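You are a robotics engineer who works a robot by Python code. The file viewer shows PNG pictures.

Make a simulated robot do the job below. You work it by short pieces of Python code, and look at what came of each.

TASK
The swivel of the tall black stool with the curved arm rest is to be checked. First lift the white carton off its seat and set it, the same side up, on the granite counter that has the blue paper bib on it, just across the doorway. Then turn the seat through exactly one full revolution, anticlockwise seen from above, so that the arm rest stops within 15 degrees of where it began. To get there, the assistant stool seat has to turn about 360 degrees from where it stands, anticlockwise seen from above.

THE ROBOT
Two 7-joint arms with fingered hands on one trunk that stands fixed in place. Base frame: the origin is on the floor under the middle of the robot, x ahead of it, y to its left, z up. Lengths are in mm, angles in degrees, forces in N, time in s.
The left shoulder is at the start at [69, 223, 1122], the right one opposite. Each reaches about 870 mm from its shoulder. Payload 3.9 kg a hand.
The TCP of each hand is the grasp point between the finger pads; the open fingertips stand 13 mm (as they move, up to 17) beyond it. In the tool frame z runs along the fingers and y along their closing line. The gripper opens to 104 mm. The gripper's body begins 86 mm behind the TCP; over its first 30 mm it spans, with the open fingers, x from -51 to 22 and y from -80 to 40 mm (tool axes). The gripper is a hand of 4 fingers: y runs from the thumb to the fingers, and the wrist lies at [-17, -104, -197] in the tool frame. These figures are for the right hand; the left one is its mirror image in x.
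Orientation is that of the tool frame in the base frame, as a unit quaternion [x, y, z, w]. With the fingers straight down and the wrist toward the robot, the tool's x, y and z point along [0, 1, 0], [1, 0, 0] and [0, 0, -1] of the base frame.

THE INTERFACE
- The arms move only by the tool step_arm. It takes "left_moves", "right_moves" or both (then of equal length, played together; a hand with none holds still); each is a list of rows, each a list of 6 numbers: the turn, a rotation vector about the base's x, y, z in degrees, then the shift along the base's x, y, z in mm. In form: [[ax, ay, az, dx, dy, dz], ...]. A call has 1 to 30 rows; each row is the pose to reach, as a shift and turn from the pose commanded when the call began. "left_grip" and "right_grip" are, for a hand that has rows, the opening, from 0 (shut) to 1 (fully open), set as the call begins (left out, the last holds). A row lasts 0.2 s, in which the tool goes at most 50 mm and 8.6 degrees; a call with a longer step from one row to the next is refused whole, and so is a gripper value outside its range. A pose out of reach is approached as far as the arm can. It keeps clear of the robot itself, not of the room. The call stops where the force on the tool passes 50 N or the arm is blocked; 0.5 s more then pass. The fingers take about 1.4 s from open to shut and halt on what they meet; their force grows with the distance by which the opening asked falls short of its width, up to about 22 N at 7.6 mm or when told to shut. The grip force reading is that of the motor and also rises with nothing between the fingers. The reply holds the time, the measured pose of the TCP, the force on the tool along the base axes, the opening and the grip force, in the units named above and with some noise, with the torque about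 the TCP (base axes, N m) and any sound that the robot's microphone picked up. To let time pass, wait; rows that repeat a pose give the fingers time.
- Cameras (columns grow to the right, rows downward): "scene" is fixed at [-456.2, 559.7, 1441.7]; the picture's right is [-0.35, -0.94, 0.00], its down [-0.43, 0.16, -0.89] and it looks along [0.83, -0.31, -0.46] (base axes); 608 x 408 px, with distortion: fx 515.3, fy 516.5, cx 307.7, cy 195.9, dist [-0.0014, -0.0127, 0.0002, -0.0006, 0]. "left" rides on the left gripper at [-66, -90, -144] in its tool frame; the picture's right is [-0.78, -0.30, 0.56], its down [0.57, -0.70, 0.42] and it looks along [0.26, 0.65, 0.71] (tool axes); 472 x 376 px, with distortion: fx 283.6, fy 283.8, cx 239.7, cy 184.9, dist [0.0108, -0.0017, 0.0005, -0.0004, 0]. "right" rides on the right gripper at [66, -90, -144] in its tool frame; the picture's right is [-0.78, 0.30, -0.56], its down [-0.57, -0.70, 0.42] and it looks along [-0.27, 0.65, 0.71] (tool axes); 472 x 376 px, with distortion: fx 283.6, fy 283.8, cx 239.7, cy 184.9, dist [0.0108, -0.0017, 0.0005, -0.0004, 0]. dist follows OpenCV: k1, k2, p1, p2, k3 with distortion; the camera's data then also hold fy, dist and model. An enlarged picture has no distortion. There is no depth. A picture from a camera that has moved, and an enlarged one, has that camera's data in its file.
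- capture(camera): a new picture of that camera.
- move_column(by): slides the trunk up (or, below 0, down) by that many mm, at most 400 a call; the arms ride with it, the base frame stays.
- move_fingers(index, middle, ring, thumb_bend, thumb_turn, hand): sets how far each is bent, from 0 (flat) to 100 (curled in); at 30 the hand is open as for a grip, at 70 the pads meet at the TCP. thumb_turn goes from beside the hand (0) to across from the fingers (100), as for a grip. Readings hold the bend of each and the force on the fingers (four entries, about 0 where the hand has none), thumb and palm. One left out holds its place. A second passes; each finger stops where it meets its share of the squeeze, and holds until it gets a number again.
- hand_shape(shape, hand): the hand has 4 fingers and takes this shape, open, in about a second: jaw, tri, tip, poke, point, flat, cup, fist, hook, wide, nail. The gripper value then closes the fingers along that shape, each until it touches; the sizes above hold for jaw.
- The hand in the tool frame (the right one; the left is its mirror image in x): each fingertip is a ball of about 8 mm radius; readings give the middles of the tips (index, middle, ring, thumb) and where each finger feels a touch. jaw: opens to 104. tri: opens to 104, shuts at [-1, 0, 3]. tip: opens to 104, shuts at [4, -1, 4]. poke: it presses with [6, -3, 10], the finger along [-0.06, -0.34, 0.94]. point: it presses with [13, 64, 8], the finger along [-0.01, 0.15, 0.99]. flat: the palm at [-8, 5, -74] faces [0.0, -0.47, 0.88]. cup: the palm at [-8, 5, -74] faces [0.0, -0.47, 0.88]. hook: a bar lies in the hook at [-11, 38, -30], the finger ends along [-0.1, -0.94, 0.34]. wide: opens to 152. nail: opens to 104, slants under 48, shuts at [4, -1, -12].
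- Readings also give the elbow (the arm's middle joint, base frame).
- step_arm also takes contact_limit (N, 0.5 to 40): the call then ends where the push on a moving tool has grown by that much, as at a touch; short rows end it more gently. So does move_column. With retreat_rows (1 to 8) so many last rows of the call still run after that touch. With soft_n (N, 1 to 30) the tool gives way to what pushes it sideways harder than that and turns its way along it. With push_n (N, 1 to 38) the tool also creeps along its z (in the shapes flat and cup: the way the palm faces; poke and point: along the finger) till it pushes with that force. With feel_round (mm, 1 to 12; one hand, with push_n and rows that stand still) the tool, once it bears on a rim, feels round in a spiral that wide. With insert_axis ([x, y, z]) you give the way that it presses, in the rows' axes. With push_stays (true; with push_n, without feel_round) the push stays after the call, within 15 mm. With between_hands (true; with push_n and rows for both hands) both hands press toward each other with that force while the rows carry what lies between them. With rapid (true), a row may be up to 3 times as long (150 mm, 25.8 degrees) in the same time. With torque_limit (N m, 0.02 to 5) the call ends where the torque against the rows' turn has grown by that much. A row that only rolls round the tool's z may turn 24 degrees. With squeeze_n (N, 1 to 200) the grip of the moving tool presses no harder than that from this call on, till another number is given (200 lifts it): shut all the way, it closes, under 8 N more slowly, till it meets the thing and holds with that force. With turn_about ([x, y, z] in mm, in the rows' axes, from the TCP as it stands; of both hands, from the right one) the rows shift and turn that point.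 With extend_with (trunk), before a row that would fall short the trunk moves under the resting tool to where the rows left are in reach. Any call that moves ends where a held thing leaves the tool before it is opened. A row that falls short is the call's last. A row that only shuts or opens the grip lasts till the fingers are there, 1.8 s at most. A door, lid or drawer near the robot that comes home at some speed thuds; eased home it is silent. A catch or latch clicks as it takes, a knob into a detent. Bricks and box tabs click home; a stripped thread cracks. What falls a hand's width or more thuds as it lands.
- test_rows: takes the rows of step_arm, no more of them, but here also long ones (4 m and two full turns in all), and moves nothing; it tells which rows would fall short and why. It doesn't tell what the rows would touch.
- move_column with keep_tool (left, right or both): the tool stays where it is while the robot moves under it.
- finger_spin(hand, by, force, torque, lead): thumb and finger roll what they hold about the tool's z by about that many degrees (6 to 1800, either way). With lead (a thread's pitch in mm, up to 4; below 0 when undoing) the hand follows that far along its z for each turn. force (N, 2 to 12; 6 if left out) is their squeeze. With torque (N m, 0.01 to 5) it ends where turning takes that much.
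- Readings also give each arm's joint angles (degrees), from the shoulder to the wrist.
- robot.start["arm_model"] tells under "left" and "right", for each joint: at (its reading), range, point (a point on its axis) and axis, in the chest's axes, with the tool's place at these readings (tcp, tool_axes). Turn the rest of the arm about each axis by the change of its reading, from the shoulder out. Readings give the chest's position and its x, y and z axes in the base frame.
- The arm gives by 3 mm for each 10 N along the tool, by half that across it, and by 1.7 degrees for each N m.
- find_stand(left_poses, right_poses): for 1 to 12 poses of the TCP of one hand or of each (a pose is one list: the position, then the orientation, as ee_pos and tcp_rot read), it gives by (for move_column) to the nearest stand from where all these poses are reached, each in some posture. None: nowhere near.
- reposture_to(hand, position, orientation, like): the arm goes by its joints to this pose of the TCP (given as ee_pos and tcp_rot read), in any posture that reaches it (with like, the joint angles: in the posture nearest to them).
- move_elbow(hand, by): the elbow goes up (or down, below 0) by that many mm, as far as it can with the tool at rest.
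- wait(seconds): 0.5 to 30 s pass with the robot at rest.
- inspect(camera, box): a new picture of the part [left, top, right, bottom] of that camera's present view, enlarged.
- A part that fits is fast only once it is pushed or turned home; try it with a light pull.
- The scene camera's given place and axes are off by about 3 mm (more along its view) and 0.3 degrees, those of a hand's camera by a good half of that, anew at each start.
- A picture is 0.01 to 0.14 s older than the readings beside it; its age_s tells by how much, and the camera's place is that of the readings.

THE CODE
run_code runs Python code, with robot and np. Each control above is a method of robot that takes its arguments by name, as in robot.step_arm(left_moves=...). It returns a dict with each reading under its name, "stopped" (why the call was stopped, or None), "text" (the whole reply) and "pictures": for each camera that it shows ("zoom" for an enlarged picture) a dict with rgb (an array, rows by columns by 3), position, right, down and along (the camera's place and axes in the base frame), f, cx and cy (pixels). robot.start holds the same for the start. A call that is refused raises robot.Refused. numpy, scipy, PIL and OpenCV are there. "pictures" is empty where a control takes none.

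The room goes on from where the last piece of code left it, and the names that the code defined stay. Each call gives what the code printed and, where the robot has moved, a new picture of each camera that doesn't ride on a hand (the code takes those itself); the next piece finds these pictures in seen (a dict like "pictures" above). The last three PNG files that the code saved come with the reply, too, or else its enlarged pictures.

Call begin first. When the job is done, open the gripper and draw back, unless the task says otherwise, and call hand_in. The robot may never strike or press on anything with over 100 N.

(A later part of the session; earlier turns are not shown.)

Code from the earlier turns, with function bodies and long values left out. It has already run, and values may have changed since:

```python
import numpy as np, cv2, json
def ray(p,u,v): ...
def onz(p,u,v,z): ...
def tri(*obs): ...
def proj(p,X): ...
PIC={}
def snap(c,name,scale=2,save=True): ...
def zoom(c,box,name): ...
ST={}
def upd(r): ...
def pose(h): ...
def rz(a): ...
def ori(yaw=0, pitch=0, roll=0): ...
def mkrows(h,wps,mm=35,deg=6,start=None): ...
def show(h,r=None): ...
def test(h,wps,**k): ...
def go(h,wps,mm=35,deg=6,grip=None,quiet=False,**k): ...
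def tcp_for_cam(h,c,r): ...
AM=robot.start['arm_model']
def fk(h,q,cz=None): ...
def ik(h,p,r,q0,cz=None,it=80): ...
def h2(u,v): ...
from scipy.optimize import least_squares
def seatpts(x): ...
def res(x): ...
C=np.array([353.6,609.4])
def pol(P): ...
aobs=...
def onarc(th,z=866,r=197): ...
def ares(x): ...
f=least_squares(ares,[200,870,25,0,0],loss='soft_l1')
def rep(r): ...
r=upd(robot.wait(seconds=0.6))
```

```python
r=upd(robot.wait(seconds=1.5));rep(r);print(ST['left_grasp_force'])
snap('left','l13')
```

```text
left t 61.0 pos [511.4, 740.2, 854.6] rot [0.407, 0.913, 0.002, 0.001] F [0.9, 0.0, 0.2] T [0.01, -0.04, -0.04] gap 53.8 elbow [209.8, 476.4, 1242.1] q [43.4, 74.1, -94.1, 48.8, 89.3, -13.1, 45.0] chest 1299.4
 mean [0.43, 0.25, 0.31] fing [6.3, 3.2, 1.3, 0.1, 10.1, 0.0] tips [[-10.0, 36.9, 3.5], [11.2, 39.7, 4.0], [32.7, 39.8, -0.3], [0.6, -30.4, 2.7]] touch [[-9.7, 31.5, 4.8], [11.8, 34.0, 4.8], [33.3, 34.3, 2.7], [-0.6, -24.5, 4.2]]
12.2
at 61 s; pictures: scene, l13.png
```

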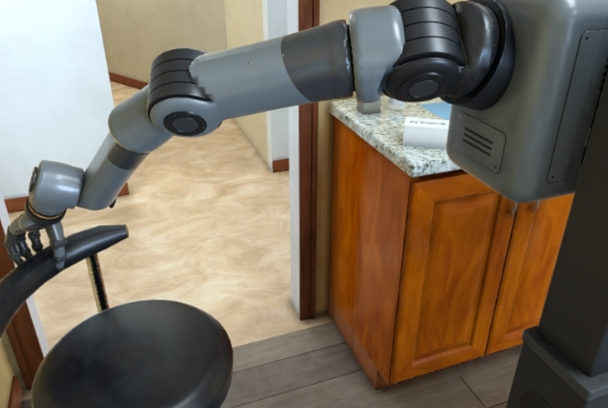

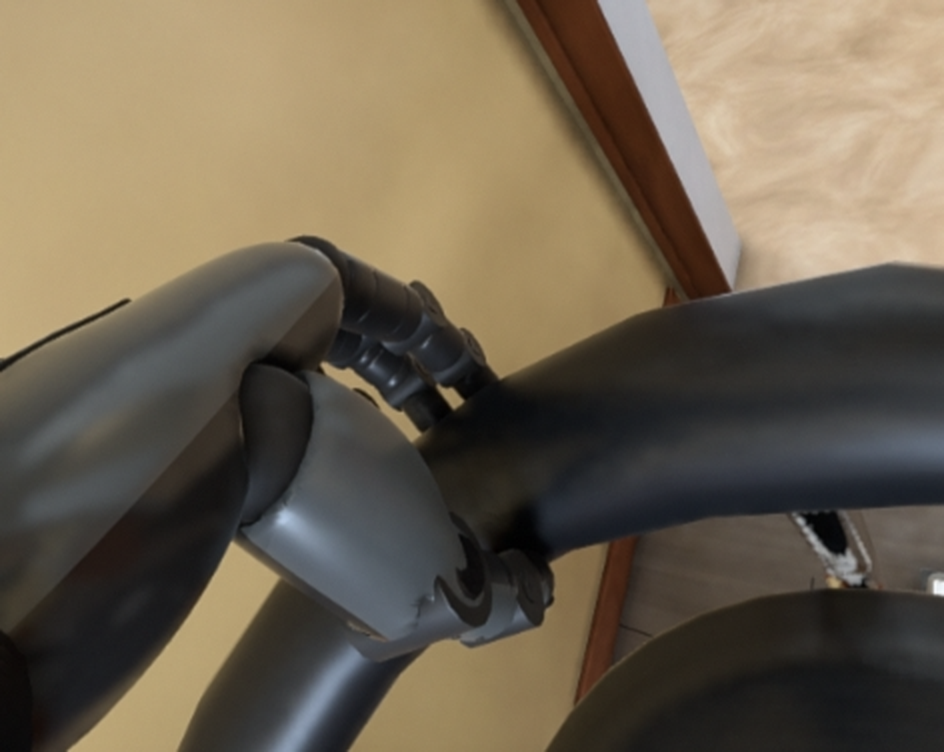

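```python
TOT=0.0
def arcrows(d,n,dr=0,dz=0,ease=False):
    p,o=pose('left');v=np.r_[p[:2]-C,0];u=v/np.linalg.norm(v);rows=[]
    for i in range(1,n+1):
        s_=i/n
        if ease: s_=0.5*s_+0.5*(1-np.cos(np.pi*s_))/2
        a=d*s_;sh=rz(a).apply(v+u*dr*s_)-v+[0,0,dz*s_]
        rows.append([0,0,float(a),*map(float,sh)])
    return rows
def polF(F):
    p,o=pose('left');th=np.arctan2(p[1]-C[1],p[0]-C[0]);F=np.array(F)
    return dict(rad=round(F[0]*np.cos(th)+F[1]*np.sin(th),1),tan=round(-F[0]*np.sin(th)+F[1]*np.cos(th),1),z=F[2])
def arc(d,n,dr=0,dz=0,**k):
    global TOT
    o0=pose('left')[1];rows=arcrows(d,n,dr,dz,ease=True);rows+=[rows[-1]]*2
    r=upd(robot.step_arm(left_moves=rows,**k))
    TOT+=np.degrees((pose('left')[1]*o0.inv()).as_rotvec()[2])
    print('TOT %.1f'%TOT,'pol',pol(ST['left_ee_pos']),polF(r.get('left_mean force',ST['left_force'])),'T',ST['left_torque'],'fing',ST['left_finger forces'],'gap',ST['left_finger_gap'],'q',ST['left_joint angles'],'elb',ST['left_elbow'],r['stopped'],r.get('sound'))
    return r
r=arc(15,15,contact_limit=15);print(r['text'])
snap('left','l14')
```

```text
TOT 14.9 pol (205.5, 55.0, 855.4) {'rad': np.float64(1.8), 'tan': np.float64(-0.5), 'z': np.float64(0.73)} T [0.01, -0.01, -0.05] fing [6.4, 2.9, 1.2, 0.0, 10.0, 0.1] gap 54.4 q [42.7, 75.2, -100.5, 47.8, 78.6, -15.2, 71.0] elb [200.8, 482.7, 1251.0] None None
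time_s: 64.5
left_ee_pos: [471.3, 777.8, 855.4]
left_tcp_rot: [0.285, 0.958, 0.003, -0.001]
left_force: [0.3, 0.6, 0.9]
left_mean force: [1.45, 1.24, 0.73]
left_torque: [0.01, -0.01, -0.05]
left_finger_gap: 54.4
left_grasp_force: 12.3
left_shape: jaw
left_bend: [47.0, 46.0, 46.0, 53.0, 100.0]
left_finger forces: [6.4, 2.9, 1.2, 0.0, 10.0, 0.1]
left_fingertips: [[-10.4, 37.5, 3.9], [11.2, 39.7, 4.0], [32.5, 39.2, -0.5], [0.6, -30.4, 2.7]]
left_touch: [[-9.3, 32.2, 4.5], [11.3, 33.4, 5.1], [32.5, 33.4, 2.9], [-0.2, -24.3, 4.0]]
left_joint angles: [42.7, 75.2, -100.5, 47.8, 78.6, -15.2, 71.0]
left_elbow: [200.8, 482.7, 1251.0]
right_ee_pos: [429.4, -500.8, 1250.8]
right_tcp_rot: [0.843, 0.538, 0.0, 0.0]
right_force: [0.0, 0.1, 0.9]
right_mean force: [-0.05, -0.24, 0.01]
right_torque: [-0.03, -0.04, 0.0]
right_finger_gap: 103.7
right_grasp_force: 0.0
right_shape: jaw
right_bend: [30.0, 30.0, 30.0, 30.0, 98.0]
right_finger forces: [0.1, 0.1, 0.1, 0.0, 0.1, 0.0]
right_fingertips: [[11.8, 59.3, 3.7], [-10.9, 60.7, 3.2], [-35.1, 60.1, -0.6], [0.6, -59.4, 1.7]]
right_joint angles: [83.1, 134.2, -78.7, 109.6, -81.2, 60.9, -158.0]
right_elbow: [-11.8, -472.0, 1413.8]
left joints allow a turn about the tool's z of: [0.0, -40.0]
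trunk travel left (down, up): [-754.0, 186.0]
chest position: [0.6, 1.2, 1300.3]
chest axes: [[1.0, 0.0, -0.0003], [0.0, 1.0, -0.0001], [0.0003, 0.0001, 1.0]]
at 65 s; pictures: scene, l14.png
```

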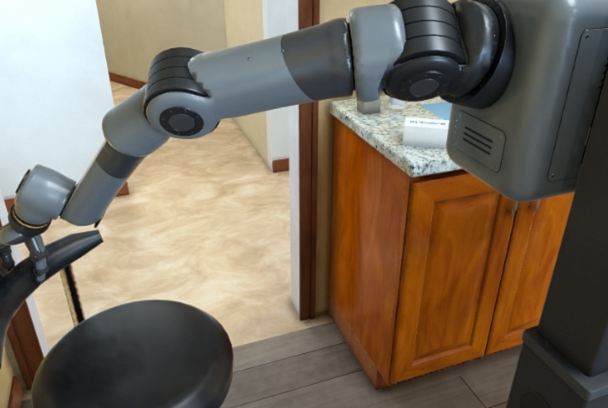

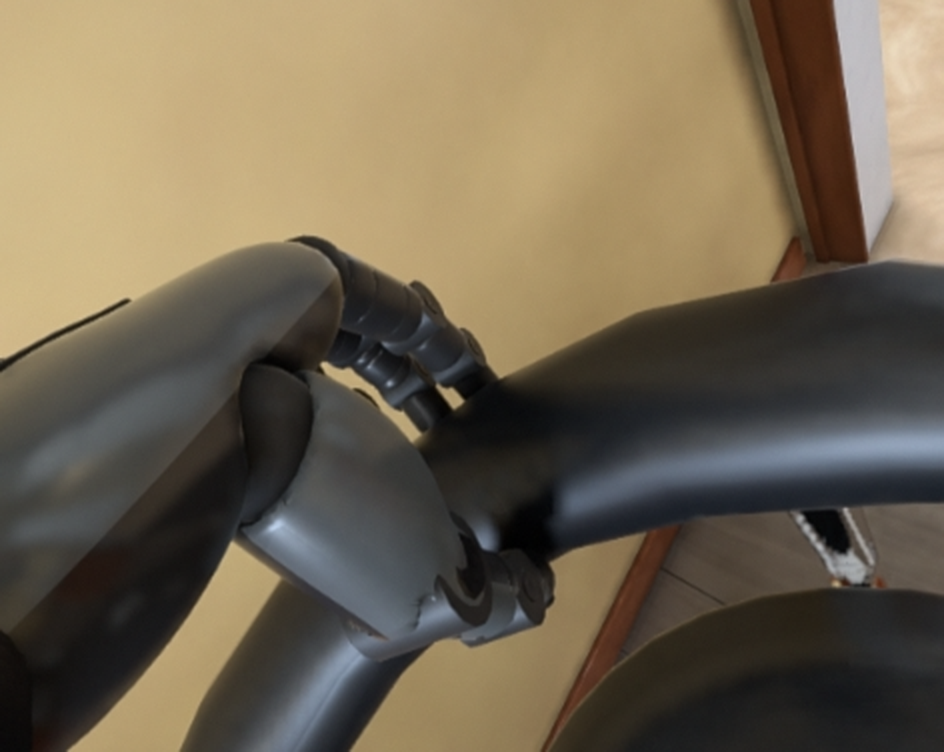

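```python
def lead(total,step=20,n=16):
    done=0;F=polF(ST.get('left_mean force',[0,0,0]))
    while done<total-0.01:
        d=min(step,total-done)
        r=arc(d,n,dr=float(np.clip(0.3*F['rad'],-3,3)),dz=float(np.clip(0.2*F['z'],-2,2)),contact_limit=15)
        F=polF(r.get('left_mean force',ST['left_force']));done+=d
        if r['stopped'] or abs(F['rad'])>10 or abs(F['z'])>10 or ST['left_finger_gap']<45: print('halt');break
lead(60)
snap('left','l15')
```

```text
TOT 35.0 pol (205.6, 75.4, 855.7) {'rad': np.float64(1.9), 'tan': np.float64(-0.8), 'z': np.float64(0.55)} T [0.04, 0.0, -0.1] fing [6.9, 3.4, 1.5, 0.1, 8.9, 0.0] gap 54.1 q [38.9, 79.9, -99.6, 52.5, 70.6, -24.0, 94.5] elb [182.0, 490.1, 1259.0] None None
TOT 55.2 pol (206.6, 95.6, 856.7) {'rad': np.float64(3.7), 'tan': np.float64(-0.5), 'z': np.float64(2.43)} T [-0.03, 0.01, -0.05] fing [6.8, 3.6, 1.8, 0.1, 9.0, 0.0] gap 53.4 q [35.3, 86.1, -98.2, 61.5, 68.6, -34.3, 113.4] elb [155.6, 502.7, 1277.1] None None
TOT 75.1 pol (207.4, 115.5, 856.7) {'rad': np.float64(3.4), 'tan': np.float64(-1.3), 'z': np.float64(0.66)} T [-0.01, 0.02, -0.04] fing [6.8, 3.4, 1.8, 0.0, 8.8, 0.1] gap 53.6 q [36.3, 92.8, -101.9, 72.9, 72.3, -43.4, 129.9] elb [133.9, 509.1, 1302.2] None None
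at 76 s; pictures: scene, l15.png
```

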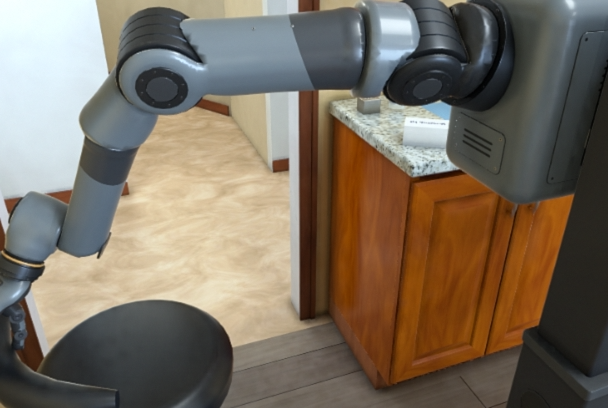

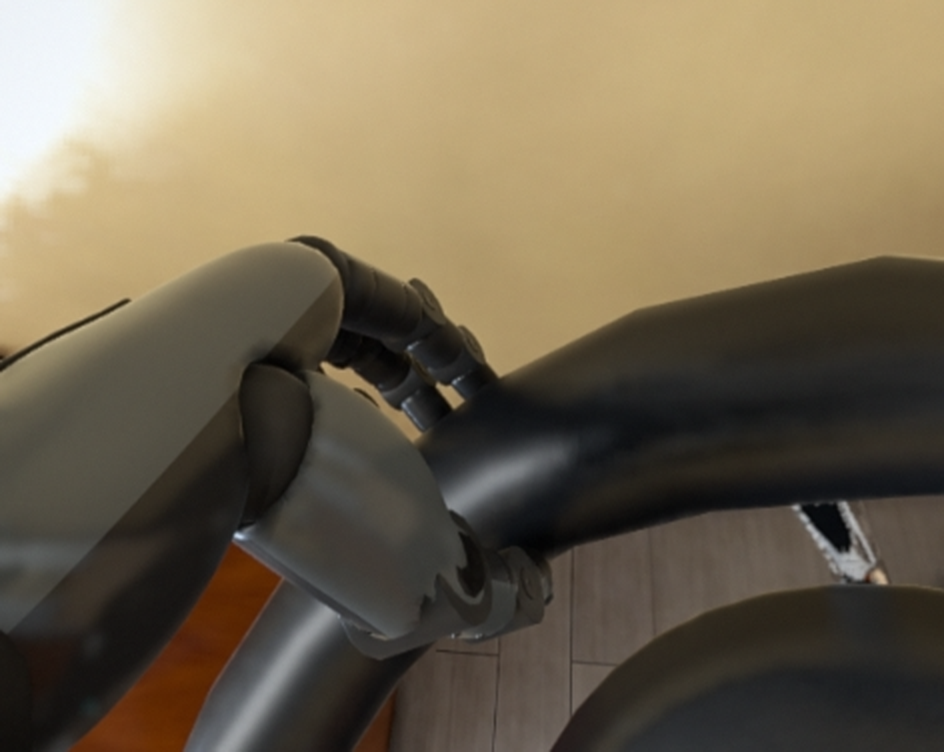

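```python
t=robot.test_rows(left_moves=arcrows(40,20));print(t['text'])
if 'every row' in t['text']: lead(40)
snap('left','l16')
```

```text
every row is in reach
left fingertips at the last pose, as now bent (base frame): [[134.0, 718.0, 852.0], [124.0, 699.0, 852.0], [117.0, 679.0, 856.0], [192.0, 683.0, 853.0]]
TOT 95.0 pol (207.4, 135.9, 854.7) {'rad': np.float64(4.0), 'tan': np.float64(-1.0), 'z': np.float64(1.18)} T [-0.02, 0.06, 0.04] fing [6.8, 3.5, 1.4, 0.0, 8.2, 0.0] gap 53.0 q [34.7, 98.7, -100.9, 84.2, 78.2, -52.0, 145.2] elb [117.3, 506.8, 1324.5] None None
TOT 115.2 pol (209.6, 155.5, 856.1) {'rad': np.float64(2.7), 'tan': np.float64(-1.4), 'z': np.float64(0.4)} T [0.06, 0.09, -0.01] fing [6.7, 3.0, 1.2, 0.0, 8.0, 0.0] gap 53.6 q [34.1, 103.1, -99.6, 94.3, 86.7, -58.5, 160.5] elb [108.1, 510.4, 1345.5] None None
at 84 s; pictures: scene, l16.png
```

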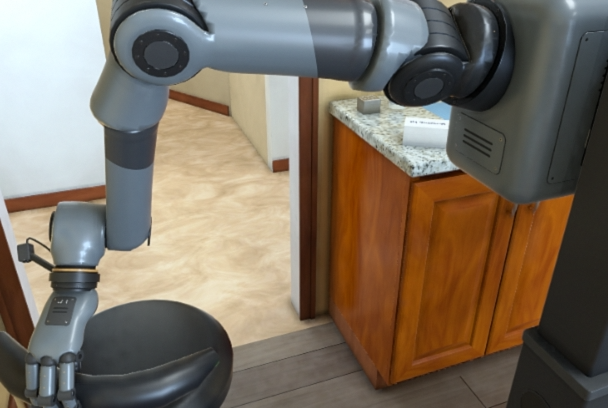

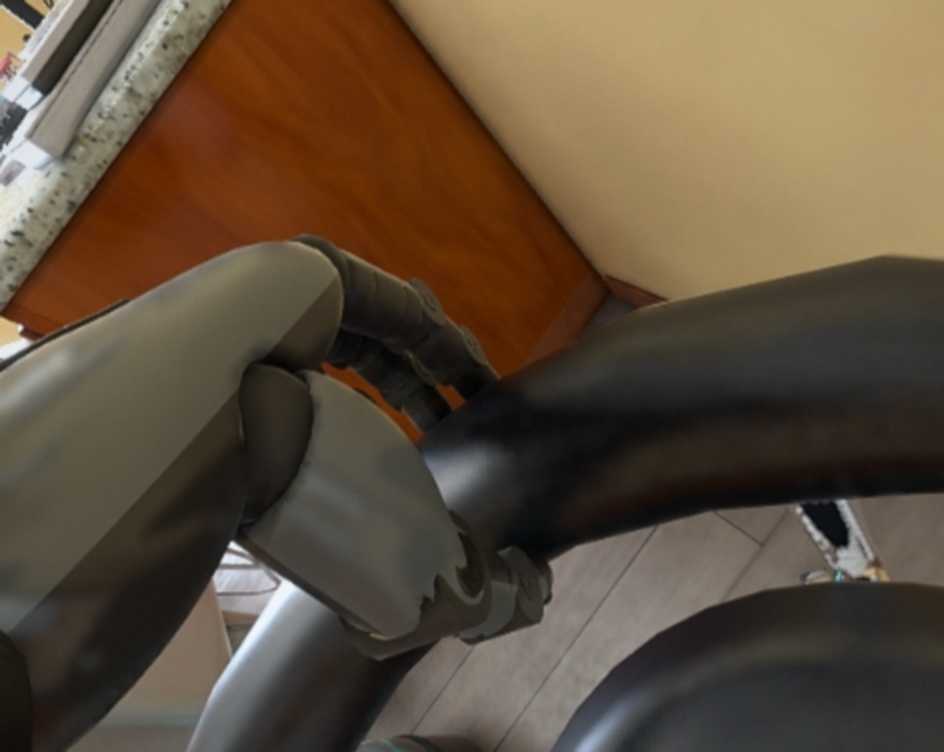

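```python
C=np.array([350.6,609.0])
def release():
    r=upd(robot.step_arm(left_moves=[[0]*6]*6,left_grip=1));r=upd(robot.wait(seconds=0.5));show('left',r)
    p,o=pose('left');go('left',[(p+[0,0,130],None)],mm=18)
release()
snap('scene','s115',save=False)
wl=[([300,640,1020],ori(90)),([260,660,1020],ori(20)),(onarc(163,990,211),ori(-15))]
test('left',wl,mm=40,deg=7)
```

```text
left t 87.5 pos [165.7, 694.5, 856.2] rot [-0.553, 0.833, -0.002, -0.004] F [0.4, -0.4, -0.4] T [0.02, 0.03, 0.03] gap 103.4 elbow [106.4, 509.3, 1346.5] q [34.1, 102.9, -99.6, 94.2, 86.8, -58.6, 160.6] chest 1298.9
left t 89.7 pos [164.2, 695.0, 986.3] rot [-0.553, 0.833, -0.002, -0.004] F [-1.7, 0.2, -0.2] T [0.01, 0.01, 0.0] gap 103.4 elbow [51.1, 484.7, 1425.7] q [38.3, 123.1, -92.0, 108.2, 89.7, -70.3, 153.5] chest 1298.9
25 every row is in reach
left fingertips at the last pose, as now bent (base frame): [[202.0, 644.0, 987.0], [209.0, 665.0, 986.0], [216.0, 689.0, 990.0], [91.0, 686.0, 989.0]]
at 90 s; pictures: scene
```

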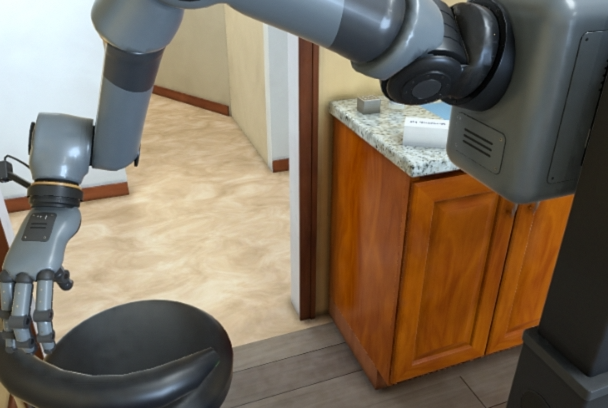

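```python
wl=[([300,640,1020],ori(90)),([260,660,1020],ori(20)),(onarc(162,990,212),ori(-20))]
go('left',wl,mm=40,deg=7)
snap('left','l17')
test('left',[(onarc(162,851,212),ori(-20))]+[(onarc(t,851,212),ori(t-182)) for t in range(168,331,6)],mm=200,deg=30)
```

```text
left t 95.3 pos [149.2, 675.4, 989.7] rot [0.819, 0.573, 0.001, 0.002] F [-0.4, -0.4, 0.8] T [-0.02, 0.01, -0.01] gap 103.4 elbow [-8.8, 471.5, 1414.6] q [63.8, 131.0, -143.6, 84.0, 16.9, 55.7, 45.9] chest 1301.6
29 left hand would fall short: row 12, 13, 14, 15, 16, 17, 18, 19, 20, 21, 22, 23, 24, 25, 26, 27, 28, 29 (row 12: joint 5 at its end (1 is at the shoulder); short by 20.0 mm and 5.0 degrees; another posture of the arm reaches the last pose; with extend_with the robot looks for a place from which the rows are in reach)
left fingertips at the last pose, as now bent (base frame): [[491.0, 543.0, 848.0], [477.0, 524.0, 847.0], [464.0, 504.0, 851.0], [585.0, 470.0, 851.0]]
at 95 s; pictures: scene, l17.png
```

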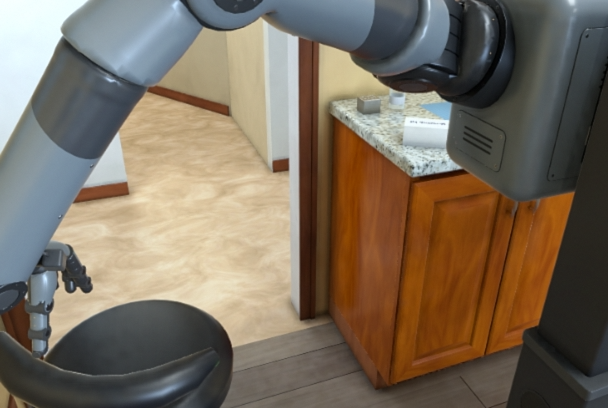

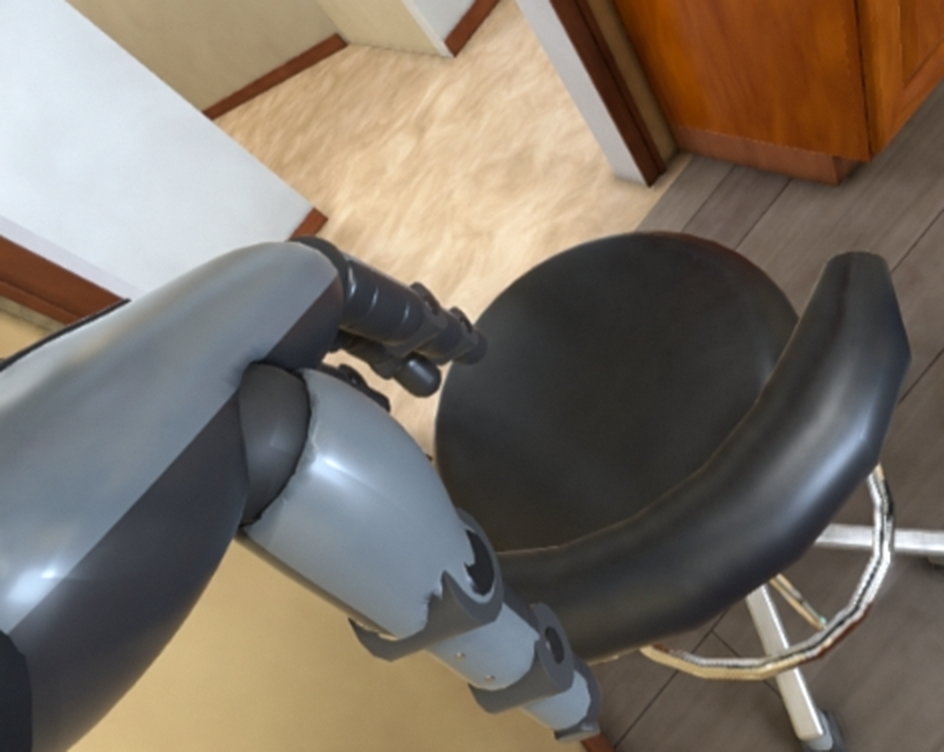

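```python
rg=np.array(AM['left']['range']);rng=np.random.default_rng(0)
def margin(q): return np.minimum(q-rg[:,0],rg[:,1]-q).min()
def sols(p,o,n=40,cz=None):
    out=[]
    for _ in range(n):
        q,e=ik('left',p,o,rng.uniform(rg[:,0],rg[:,1]),cz)
        if e<1 and all(np.abs(q-x).max()>20 for x in out): out.append(q)
    return out
for q in sols(onarc(162,990,212),ori(-20),50):
    qq=q.copy();last=None
    for t in range(162,341,6):
        qq,e=ik('left',onarc(t,851,212),ori(t-182),qq)
        if e>1:break
        last=t
    print(q.round(),'elbow',fk('left',q)[2][3].round(),'margin',round(margin(q)),'last',last,qq.round())
```

```text
[-64.  58.  41.  72. -52.  68.  85.] elbow [-125.  446. 1266.] margin 2 last 228 [ -39.  -21.   43.  129. -162.   56.  170.]
[ 168.  100.  105.   69. -143.  -63. -129.] elbow [  84.  486. 1432.] margin 2 last 204 [ 117.  106.  145.  107.  -71.  -43. -170.]
[  88.   80.  143.   68.  -98.  -87. -143.] elbow [ 204.  479. 1372.] margin 4 last 234 [ 80. -21. 145. 132.  -7. -56. -71.]
[-43.  44.  59.  71. -84.  87.  92.] elbow [-101.  423. 1169.] margin 23 last 228 [ -39.  -21.   43.  129. -162.   56.  170.]
[ -14.   33.   87.   74. -126.  113.   86.] elbow [1.000e+00 4.030e+02 1.084e+03] margin 2 last 228 [ -39.  -21.   42.  129. -162.   56.  170.]
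[ 93.  80. 137.  91.  82.  85.  17.] elbow [ 206.  476. 1385.] margin 10 last 222 [140. 113. 145. 130. 162.  53. -34.]
[  18.  123.  -97.   77. -152.  -60. -124.] elbow [  57.  482. 1431.] margin 12 last 204 [ -64.  118.  -33.  111.  -64.  -44. -170.]
[-61.  53.  54.  92. 113. -71. -71.] elbow [-133.  436. 1252.] margin 5 last 330 [ 59.  40. -91.  27.  90. -91. 153.]
[  67.  132. -145.   83.   13.   55.   48.] elbow [ -20.  470. 1411.] margin 2 last 222 [  69.  108. -145.  134.  162.   55.  -30.]
[168.  98.  91.  85.  51.  62.  28.] elbow [  78.  484. 1441.] margin 2 last 216 [168. 110. 117. 127. 162.  49. -35.]
[  63.   61.  131.   71.  -64. -108. -140.] elbow [ 250.  458. 1276.] margin 7 last 234 [ 80. -21. 145. 132.  -7. -56. -71.]
[  82.  139. -130.   83.  162.  -56. -100.] elbow [ -44.  464. 1394.] margin 2 last None [  86.  131. -145.   91.  162.  -32. -102.]
[ 61.  57. 136.  92. 113. 112.  20.] elbow [ 260.  447. 1256.] margin 3 last 180 [ 42.  23. 145. 103. 162. 108.  44.]
[-54. 128. -58.  92.  67.  71.  23.] elbow [ 127.  477. 1425.] margin 12 last 222 [  69.  108. -145.  134.  162.   55.  -30.]
at 95 s; pictures: none, as the robot has not moved
```

```python
go('left',[([200,660,1080],ori(-15)),([380,600,1120],ori(0))],mm=35)
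qa=np.array(ST['left_joint angles']);p,o=pose('left')
qb,e=ik('left',p,o,[-45,70,45,110,85,-60,0]);print(qb.round(),e)
for s_ in np.linspace(0,1,9):
    P,Rm,pts,_=fk('left',qa+(qb-qa)*s_);print(P.round(),pts[3].round(),pts[5].round())
```

```text
left t 97.6 pos [379.2, 598.7, 1120.2] rot [0.707, 0.707, -0.001, -0.002] F [0.7, -0.8, 0.4] T [-0.01, 0.0, -0.02] gap 103.4 elbow [19.8, 445.5, 1481.7] q [32.6, 136.9, -82.5, 104.3, -0.2, 29.1, 104.5] chest 1301.3
[-46.  69.  52. 112.  87. -64.  -7.] 0.023490532199499696
[ 381.  598. 1120.] [  21.  446. 1480.] [ 277.  615. 1317.]
[ 478.  559. 1118.] [  58.  466. 1460.] [ 348.  575. 1299.]
[ 545.  520. 1115.] [  84.  483. 1430.] [ 396.  535. 1280.]
[ 583.  495. 1111.] [  96.  497. 1394.] [ 422.  505. 1266.]
[ 591.  492. 1107.] [  92.  507. 1356.] [ 430.  493. 1262.]
[ 573.  508. 1101.] [  74.  512. 1320.] [ 422.  503. 1265.]
[ 529.  536. 1098.] [  43.  512. 1290.] [ 394.  532. 1276.]
[ 464.  568. 1102.] [1.00e+00 5.04e+02 1.27e+03] [ 346.  573. 1292.]
[ 379.  599. 1120.] [ -49.  488. 1261.] [ 276.  615. 1317.]
at 98 s; pictures: scene
```

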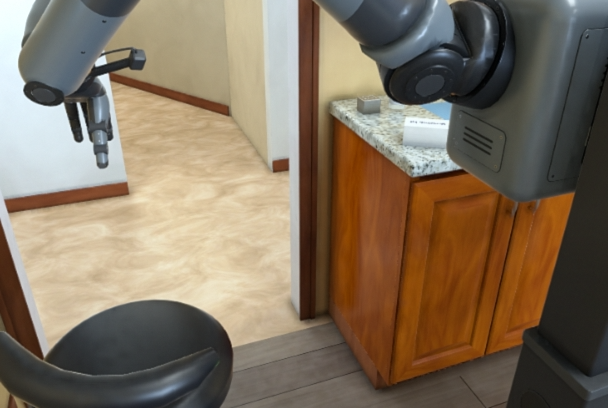

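```python
try:
    r=upd(robot.reposture_to(hand='left',position=[float(x) for x in p],orientation=[float(x) for x in o.as_quat()],like=[float(x) for x in qb]));show('left',r)
except robot.Refused as ex: print('refused',ex)
test('left',[(onarc(162,990,212),ori(-20)),(onarc(162,851,212),ori(-20))]+[(onarc(t,851,212),ori(t-182)) for t in range(168,320,6)],mm=400,deg=30)
```

```text
left t 102.0 pos [378.7, 598.7, 1120.6] rot [0.708, 0.706, 0.001, -0.002] F [-0.1, -0.4, -0.9] T [-0.01, 0.0, -0.02] gap 103.4 elbow [-50.2, 487.5, 1248.0] q [-43.6, 67.1, 51.9, 112.6, 85.8, -66.7, -7.0] chest 1300.2
28 left hand would fall short: row 14 (row 14: the arm would meet the robot's body; short by 22.0 mm and 6.0 degrees; another posture of the arm reaches the last pose; with extend_with the robot looks for a place from which the rows are in reach)
left fingertips at the last pose, as now bent (base frame): [[475.0, 516.0, 847.0], [458.0, 501.0, 846.0], [441.0, 483.0, 850.0], [552.0, 426.0, 850.0]]
at 102 s; pictures: scene
```

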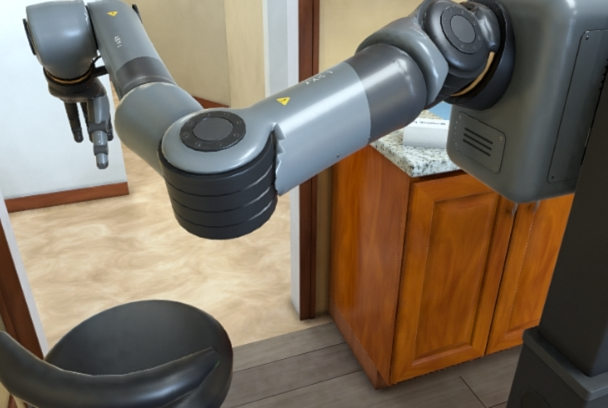

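```python
r=upd(robot.move_column(by=110));show('left',r)
go('left',[([200,660,1080],ori(-15)),(onarc(162,990,212),ori(-20))],mm=35)
test('left',[(onarc(162,851,212),ori(-20))]+[(onarc(t,851,212),ori(t-182)) for t in range(168,331,6)],mm=400,deg=30)
snap('left','l18')
```

```text
left t 103.9 pos [379.0, 598.8, 1228.7] rot [0.708, 0.706, 0.001, -0.003] F [0.5, -0.2, -0.9] T [-0.01, 0.02, 0.01] gap 103.4 elbow [-47.3, 485.8, 1361.4] q [-43.8, 67.4, 51.4, 112.5, 85.7, -66.2, -7.0] chest 1412.5
left t 106.6 pos [147.9, 672.2, 991.1] rot [0.819, 0.574, 0.0, 0.001] F [-0.6, 0.2, 0.6] T [-0.01, 0.0, 0.02] gap 103.4 elbow [-99.8, 421.5, 1276.1] q [-44.0, 44.0, 45.7, 82.8, 98.1, -72.7, -77.2] chest 1412.2
29 left hand would fall short: row 14, 15, 16, 17, 18, 19, 20, 21, 22, 23, 24, 25, 26, 27, 28, 29 (row 14: the arm would meet the robot's body; short by 17.0 mm and 5.0 degrees; the last pose is in reach with the trunk moved by -200.0 mm; with extend_with the robot looks for a place from which the rows are in reach)
left fingertips at the last pose, as now bent (base frame): [[493.0, 546.0, 848.0], [479.0, 528.0, 847.0], [466.0, 507.0, 851.0], [586.0, 474.0, 851.0]]
at 107 s; pictures: scene, l18.png
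```

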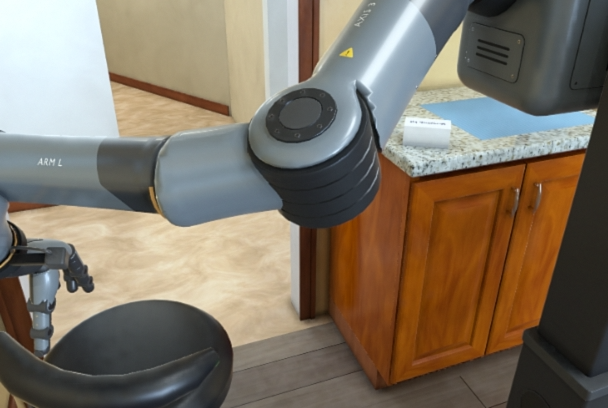

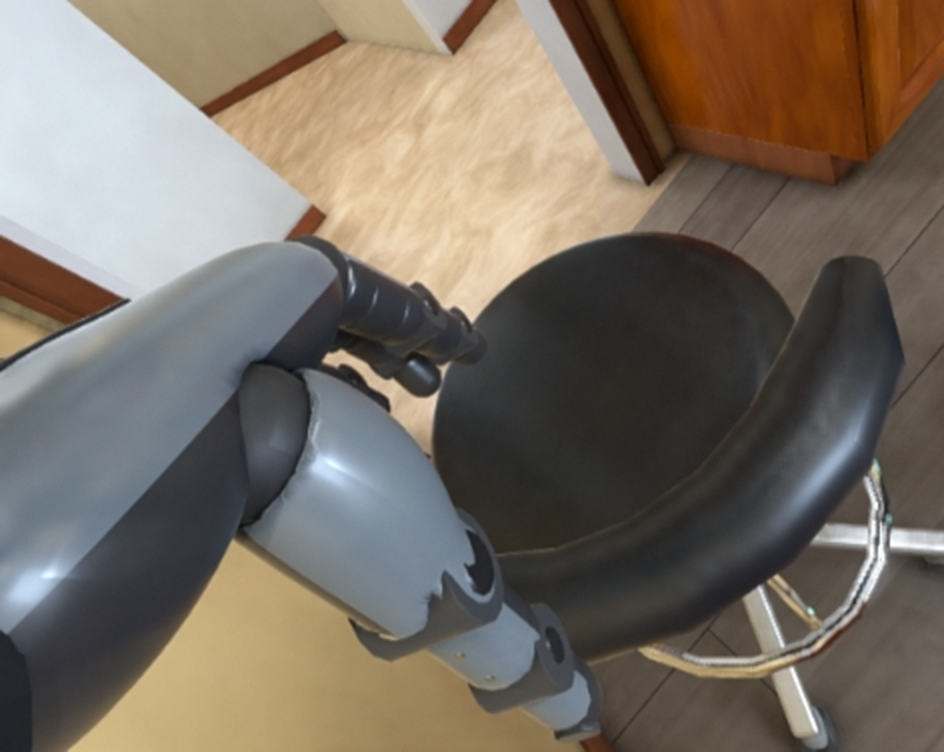

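```python
def grip_at(th,yaw,r_=212,z=851):
    go('left',[(onarc(th,z+62,r_),ori(yaw))],mm=20,quiet=True)
    r=go('left',[(onarc(th,z,r_),ori(yaw))],mm=8,contact_limit=4)
    if r['stopped'] or max(ST['left_finger forces'])>1: print('touch on the way down',ST['left_finger forces']);return False
    r=upd(robot.step_arm(left_moves=[[0]*6]*3,left_grip=0,squeeze_n=12))
    r=upd(robot.wait(seconds=1.5));rep(r);print(pol(ST['left_ee_pos']),polF(r['left_mean force']));return True
grip_at(162,-20)
snap('left','l19')
t=robot.test_rows(left_moves=arcrows(90,30));print(t['text'])
```

```text
left t 110.7 pos [145.9, 674.3, 850.6] rot [0.819, 0.574, 0.0, 0.0] F [0.9, 0.5, -0.5] T [-0.02, 0.04, -0.01] gap 103.4 elbow [-14.1, 427.1, 1225.4] q [-23.6, 43.0, 35.9, 50.4, 93.4, -68.9, -97.8] chest 1412.2
left t 115.3 pos [145.5, 673.9, 850.5] rot [0.82, 0.573, -0.002, -0.002] F [-4.0, 0.7, 0.5] T [0.0, 0.01, -0.1] gap 63.0 elbow [-16.4, 432.1, 1225.8] q [-23.6, 43.1, 35.7, 50.6, 93.2, -69.0, -97.7] chest 1410.8
 mean [-2.87, 0.72, 0.55] fing [0.0, 5.1, 1.6, 0.0, 9.6, 0.0] tips [[-11.0, 41.6, 6.6], [10.8, 36.9, 4.4], [33.4, 40.1, 0.2], [0.2, -33.5, 3.1]] touch [None, [11.9, 31.8, 3.5], [34.0, 33.9, 1.6], [-1.2, -27.7, 3.9]]
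(215.1, 162.4, 850.5) {'rad': np.float64(3.0), 'tan': np.float64(0.2), 'z': np.float64(0.55)}
left hand would fall short: row 25, 26, 27, 28, 29, 30 (row 25: the arm would meet the robot's body; short by 10.0 mm and 3.0 degrees; another posture of the arm reaches the last pose; with extend_with the robot looks for a place from which the rows are in reach)
left fingertips at the last pose, as now bent (base frame): [[312.0, 440.0, 844.0], [289.0, 443.0, 846.0], [270.0, 453.0, 850.0], [275.0, 372.0, 848.0]]
at 115 s; pictures: scene, l19.png
```

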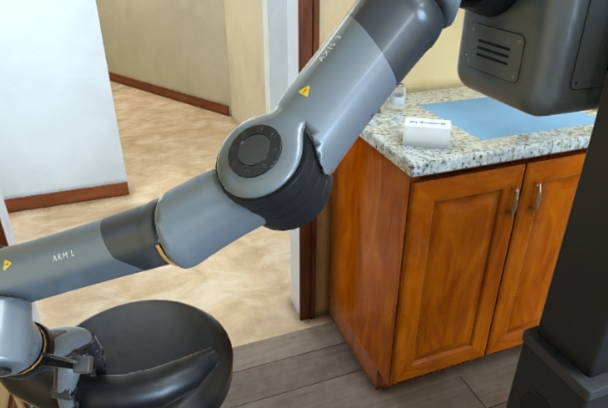

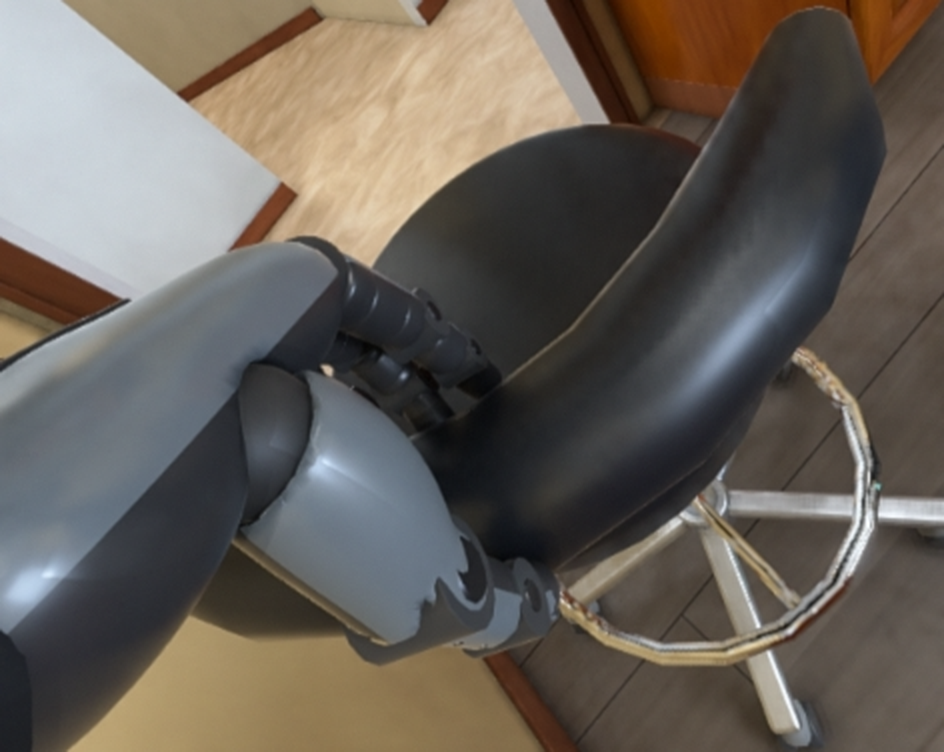

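```python
r=upd(robot.wait(seconds=1.0));rep(r)
lead(60)
snap('left','l20')
```

```text
left t 116.3 pos [145.5, 673.9, 850.5] rot [0.82, 0.573, -0.002, -0.002] F [-3.6, 1.1, 0.5] T [-0.02, -0.04, -0.13] gap 63.0 elbow [-16.4, 432.1, 1225.8] q [-23.6, 43.1, 35.7, 50.6, 93.2, -69.0, -97.7] chest 1410.8
 mean [-2.72, 0.68, 0.81] fing [0.0, 5.2, 1.6, 0.0, 9.7, 0.0] tips [[-11.0, 41.6, 6.6], [10.8, 36.9, 4.4], [33.4, 40.1, 0.2], [0.2, -33.5, 3.1]] touch [None, [12.4, 32.5, 3.9], [34.5, 34.3, 0.5], [-0.9, -27.6, 3.9]]
TOT 135.2 pol (215.8, -177.7, 850.9) {'rad': np.float64(1.3), 'tan': np.float64(-0.3), 'z': np.float64(0.26)} T [-0.05, 0.0, -0.19] fing [0.0, 6.1, 2.0, 0.1, 8.9, 0.1] gap 62.2 q [-42.6, 26.6, 33.4, 86.4, 84.2, -48.6, -66.9] elb [-118.7, 350.7, 1220.6] None None
TOT 154.9 pol (214.6, -157.3, 851.4) {'rad': np.float64(0.5), 'tan': np.float64(-0.4), 'z': np.float64(0.02)} T [-0.01, 0.08, -0.13] fing [0.0, 6.5, 2.0, 0.0, 9.0, 0.0] gap 62.5 q [-49.3, 11.7, 24.7, 105.6, 52.0, -34.7, -29.3] elb [-148.7, 266.4, 1213.9] None None
TOT 175.0 pol (214.5, -137.4, 851.7) {'rad': np.float64(-0.1), 'tan': np.float64(0.8), 'z': np.float64(0.42)} T [0.02, 0.01, -0.15] fing [0.1, 6.9, 1.7, 0.1, 8.9, 0.0] gap 62.7 q [-46.2, -5.5, 16.8, 110.9, 6.6, -33.1, 10.9] elb [-118.5, 182.1, 1189.5] None None
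at 129 s; pictures: scene, l20.png
```

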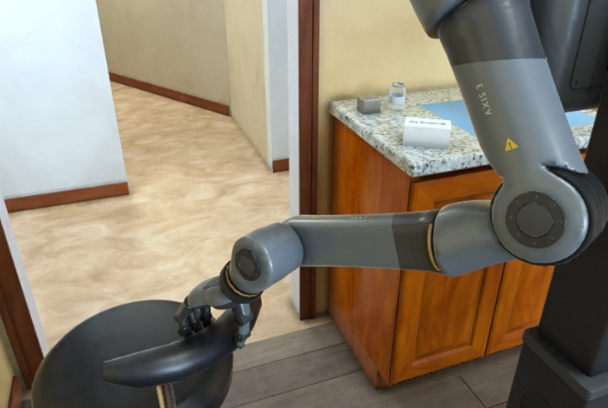

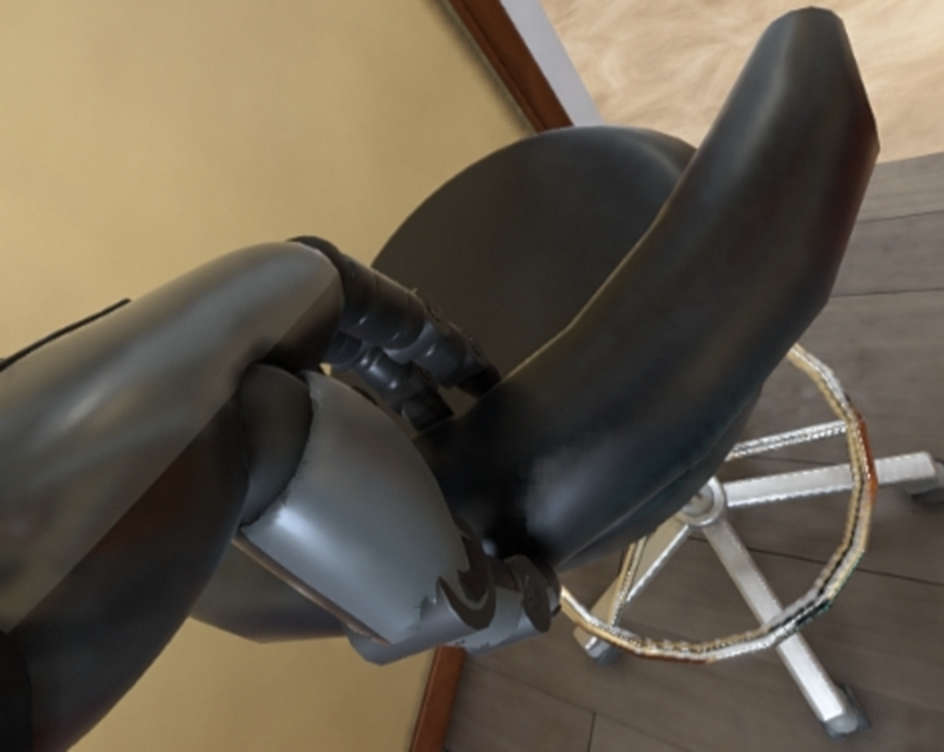

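```python
p,o=pose('left');test('left',[(p+[0,0,130],None)],mm=18)
release()
for cz in (1300,1410):
  print(cz)
  for q in sols(onarc(240,851,214),ori(58),40,cz):
    qq=q.copy();last=None;my=1e9
    for t in range(240,351,6):
        q2,e=ik('left',onarc(t,851,214),ori(t-182),qq,cz)
        if e>1 or np.abs(q2-qq).max()>25:break
        qq=q2;last=t
    print(q.round(),'elbow',fk('left',q,cz)[2][3].round(),'margin',round(margin(q)),'last',last,qq.round(),fk('left',qq,cz)[2][3].round())
```

```text
8 every row is in reach
left fingertips at the last pose, as now bent (base frame): [[231.0, 483.0, 975.0], [213.0, 496.0, 977.0], [201.0, 515.0, 980.0], [167.0, 442.0, 978.0]]
left t 132.1 pos [191.2, 463.4, 850.7] rot [0.423, 0.906, -0.004, -0.001] F [-0.9, 0.5, -0.7] T [0.05, -0.01, 0.03] gap 103.0 elbow [-118.5, 182.1, 1189.5] q [-46.2, -5.7, 17.0, 110.9, 6.4, -33.1, 11.0] chest 1411.3
left t 134.4 pos [191.2, 465.7, 981.0] rot [0.422, 0.907, -0.004, -0.002] F [0.1, -0.1, -0.2] T [0.04, 0.0, -0.02] gap 103.0 elbow [-175.9, 210.7, 1244.4] q [-59.2, 2.9, 14.7, 135.1, 9.2, -46.9, 21.4] chest 1410.9
1300
[-43. -21.  11. 130. -22. -55.  31.] elbow [ -80.  111. 1073.] margin 2 last 330 [ 51.  16.  40.  20. -44. -96. 132.] [ 325.  283. 1154.]
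[  59.  100. -145.  133.  -14.  -64.  164.] elbow [ 119.  506. 1349.] margin 2 last 330 [ 59.  49. -91.  47.  87. -90. 160.] [ 312.  381. 1220.]
[135. 127. 144. 127. -17. -61. 144.] elbow [  19.  495. 1317.] margin 3 last 264 [167. 145. 135. 121.   9. -87. 140.] [  51.  474. 1218.]
[-50.   3.   1. 130. -22. -58.  56.] elbow [-143.  214. 1093.] margin 14 last 330 [ 49.  17.  31.  22. -35. -98. 133.] [ 321.  285. 1150.]
[-55.  43. -10. 130. -17. -63.  95.] elbow [-144.  389. 1177.] margin 11 last 330 [  44.   23.   -0.   29.   -2. -103.  138.] [ 304.  306. 1136.]
[  19.  103. -101.  134.  -12.  -64.  158.] elbow [  87.  510. 1339.] margin 10 last 330 [ 52.  48. -74.  46.  73. -96. 158.] [ 300.  383. 1197.]
1410
[-39. -17.  13. 108. -28. -39.  44.] elbow [ -73.  135. 1169.] margin 6 last 312 [ 34.   2.  36.  35. -50. -84. 123.] [ 259.  232. 1184.]
[-32.  66. -42. 110. -20. -59. 132.] elbow [ -31.  472. 1295.] margin 34 last 318 [ 37.  24. -30.  29.  20. -89. 143.] [ 275.  302. 1212.]
[158. 145. 123. 102. -21. -57. 145.] elbow [  20.  470. 1330.] margin 2 last 240 [158. 145. 123. 102. -21. -57. 145.] [  20.  470. 1330.]
[  31.   81. -119.  113.  -12.  -64.  170.] elbow [ 146.  499. 1356.] margin 2 last 318 [ 48.  38. -88.  41.  74. -80. 157.] [ 295.  349. 1263.]
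[-45.  21.  -9. 107. -29. -48.  86.] elbow [-129.  299. 1206.] margin 21 last 318 [ 42.  14.  11.  15. -21. -83. 135.] [ 298.  270. 1225.]
[ 66. -21. 145. 115.   7. -46. -77.] elbow [ 296.   96. 1260.] margin 2 last 240 [ 66. -21. 145. 115.   7. -46. -77.] [ 296.   96. 1260.]
at 134 s; pictures: scene
```

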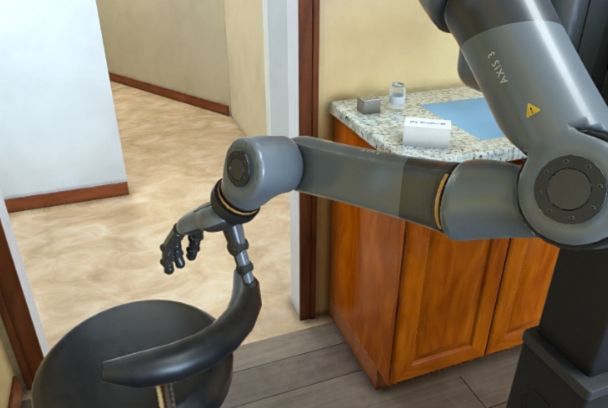

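```python
go('left',[([260,520,1000],ori(40))],mm=25)
r=upd(robot.move_elbow(hand='left',by=150));show('left',r)
go('left',[(onarc(222.5,980,214),ori(40))],mm=25)
test('left',[(onarc(222.5,851,214),ori(40))]+[(onarc(t,851,214),ori(t-182.5)) for t in range(226,331,4)],mm=400,deg=30)
```

```text
left t 135.8 pos [260.0, 518.9, 1000.0] rot [0.423, 0.906, -0.001, -0.001] F [0.0, -0.2, 1.1] T [0.0, 0.0, 0.01] gap 103.0 elbow [-130.4, 286.9, 1206.6] q [-45.5, 15.2, 20.6, 128.7, 13.9, -56.2, 26.8] chest 1411.3
left t 137.3 pos [259.8, 519.1, 999.7] rot [0.422, 0.907, 0.001, 0.003] F [-0.6, -0.2, -0.2] T [0.01, 0.01, 0.0] gap 103.0 elbow [-142.9, 424.7, 1350.8] q [-63.7, 53.5, 10.7, 126.2, 5.3, -39.5, 74.4] chest 1409.6
left t 138.5 pos [193.6, 460.7, 980.9] rot [0.423, 0.906, 0.003, -0.002] F [-0.4, 0.5, -0.5] T [-0.02, -0.02, 0.01] gap 103.0 elbow [-203.1, 288.9, 1296.5] q [-66.7, 22.0, 7.8, 133.5, -0.8, -39.8, 48.2] chest 1410.3
28 left hand would fall short: row 26, 27, 28 (row 26: the arm is stretched; short by 11.0 mm and 3.0 degrees; the last pose is in reach with the trunk moved by -200.0 mm; with extend_with the robot looks for a place from which the rows are in reach)
left fingertips at the last pose, as now bent (base frame): [[494.0, 546.0, 847.0], [480.0, 527.0, 846.0], [467.0, 507.0, 849.0], [586.0, 473.0, 849.0]]
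at 138 s; pictures: scene
```

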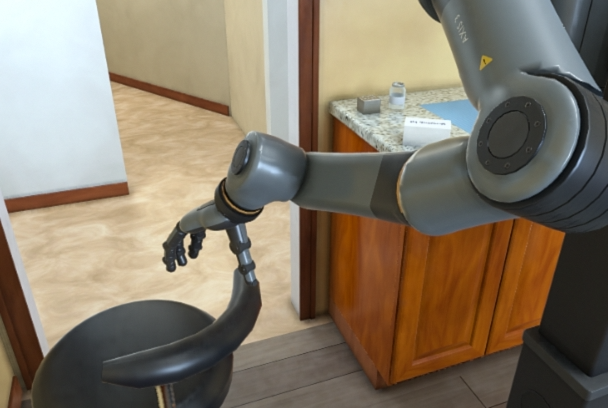

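```python
r=upd(robot.move_elbow(hand='left',by=90));show('left',r)
t=test('left',[(onarc(222.5,851,214),ori(40))]+[(onarc(t,851,214),ori(t-182.5)) for t in range(226,315,4)],mm=400,deg=30)
if 'every row' in t['text']:
    grip_at(222.5,40,214,850)
    t=robot.test_rows(left_moves=arcrows(90,30));print(t['text'])
snap('left','l21')
```

```text
left t 139.1 pos [193.3, 461.8, 981.0] rot [0.423, 0.906, 0.002, -0.002] F [0.2, -0.3, -0.5] T [0.01, -0.03, 0.02] gap 103.0 elbow [-196.1, 289.6, 1293.8] q [-66.6, 22.2, 7.8, 133.3, -0.7, -39.8, 48.3] chest 1410.6
24 every row is in reach
left fingertips at the last pose, as now bent (base frame): [[471.0, 508.0, 847.0], [452.0, 494.0, 846.0], [434.0, 478.0, 849.0], [539.0, 412.0, 849.0]]
left t 143.0 pos [192.2, 464.5, 848.9] rot [0.422, 0.907, 0.001, 0.002] F [0.3, 1.0, -0.9] T [0.02, 0.04, 0.03] gap 103.0 elbow [-156.2, 263.4, 1223.6] q [-52.5, 12.8, 4.4, 107.2, -9.3, -26.2, 45.8] chest 1410.4
left t 147.3 pos [192.7, 464.7, 848.9] rot [0.422, 0.907, 0.001, 0.002] F [1.0, 1.0, -0.1] T [0.03, -0.06, -0.05] gap 53.4 elbow [-158.2, 262.4, 1222.0] q [-52.5, 12.8, 4.4, 107.2, -9.4, -26.2, 45.8] chest 1410.4
 mean [1.53, 0.82, 0.05] fing [6.6, 3.6, 1.7, 0.0, 10.0, 0.0] tips [[-9.5, 34.3, 3.4], [11.2, 36.0, 4.1], [33.0, 39.2, 0.6], [-0.5, -35.3, 2.5]] touch [[-9.5, 29.2, 4.1], [12.1, 30.3, 3.4], [33.9, 32.6, 1.6], [0.2, -29.2, 3.4]]
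(213.9, -137.6, 848.9) {'rad': np.float64(-1.7), 'tan': np.float64(0.4), 'z': np.float64(0.05)}
every row is in reach
left fingertips at the last pose, as now bent (base frame): [[481.0, 485.0, 846.0], [463.0, 473.0, 846.0], [444.0, 461.0, 849.0], [517.0, 425.0, 847.0]]
at 147 s; pictures: scene, l21.png
```

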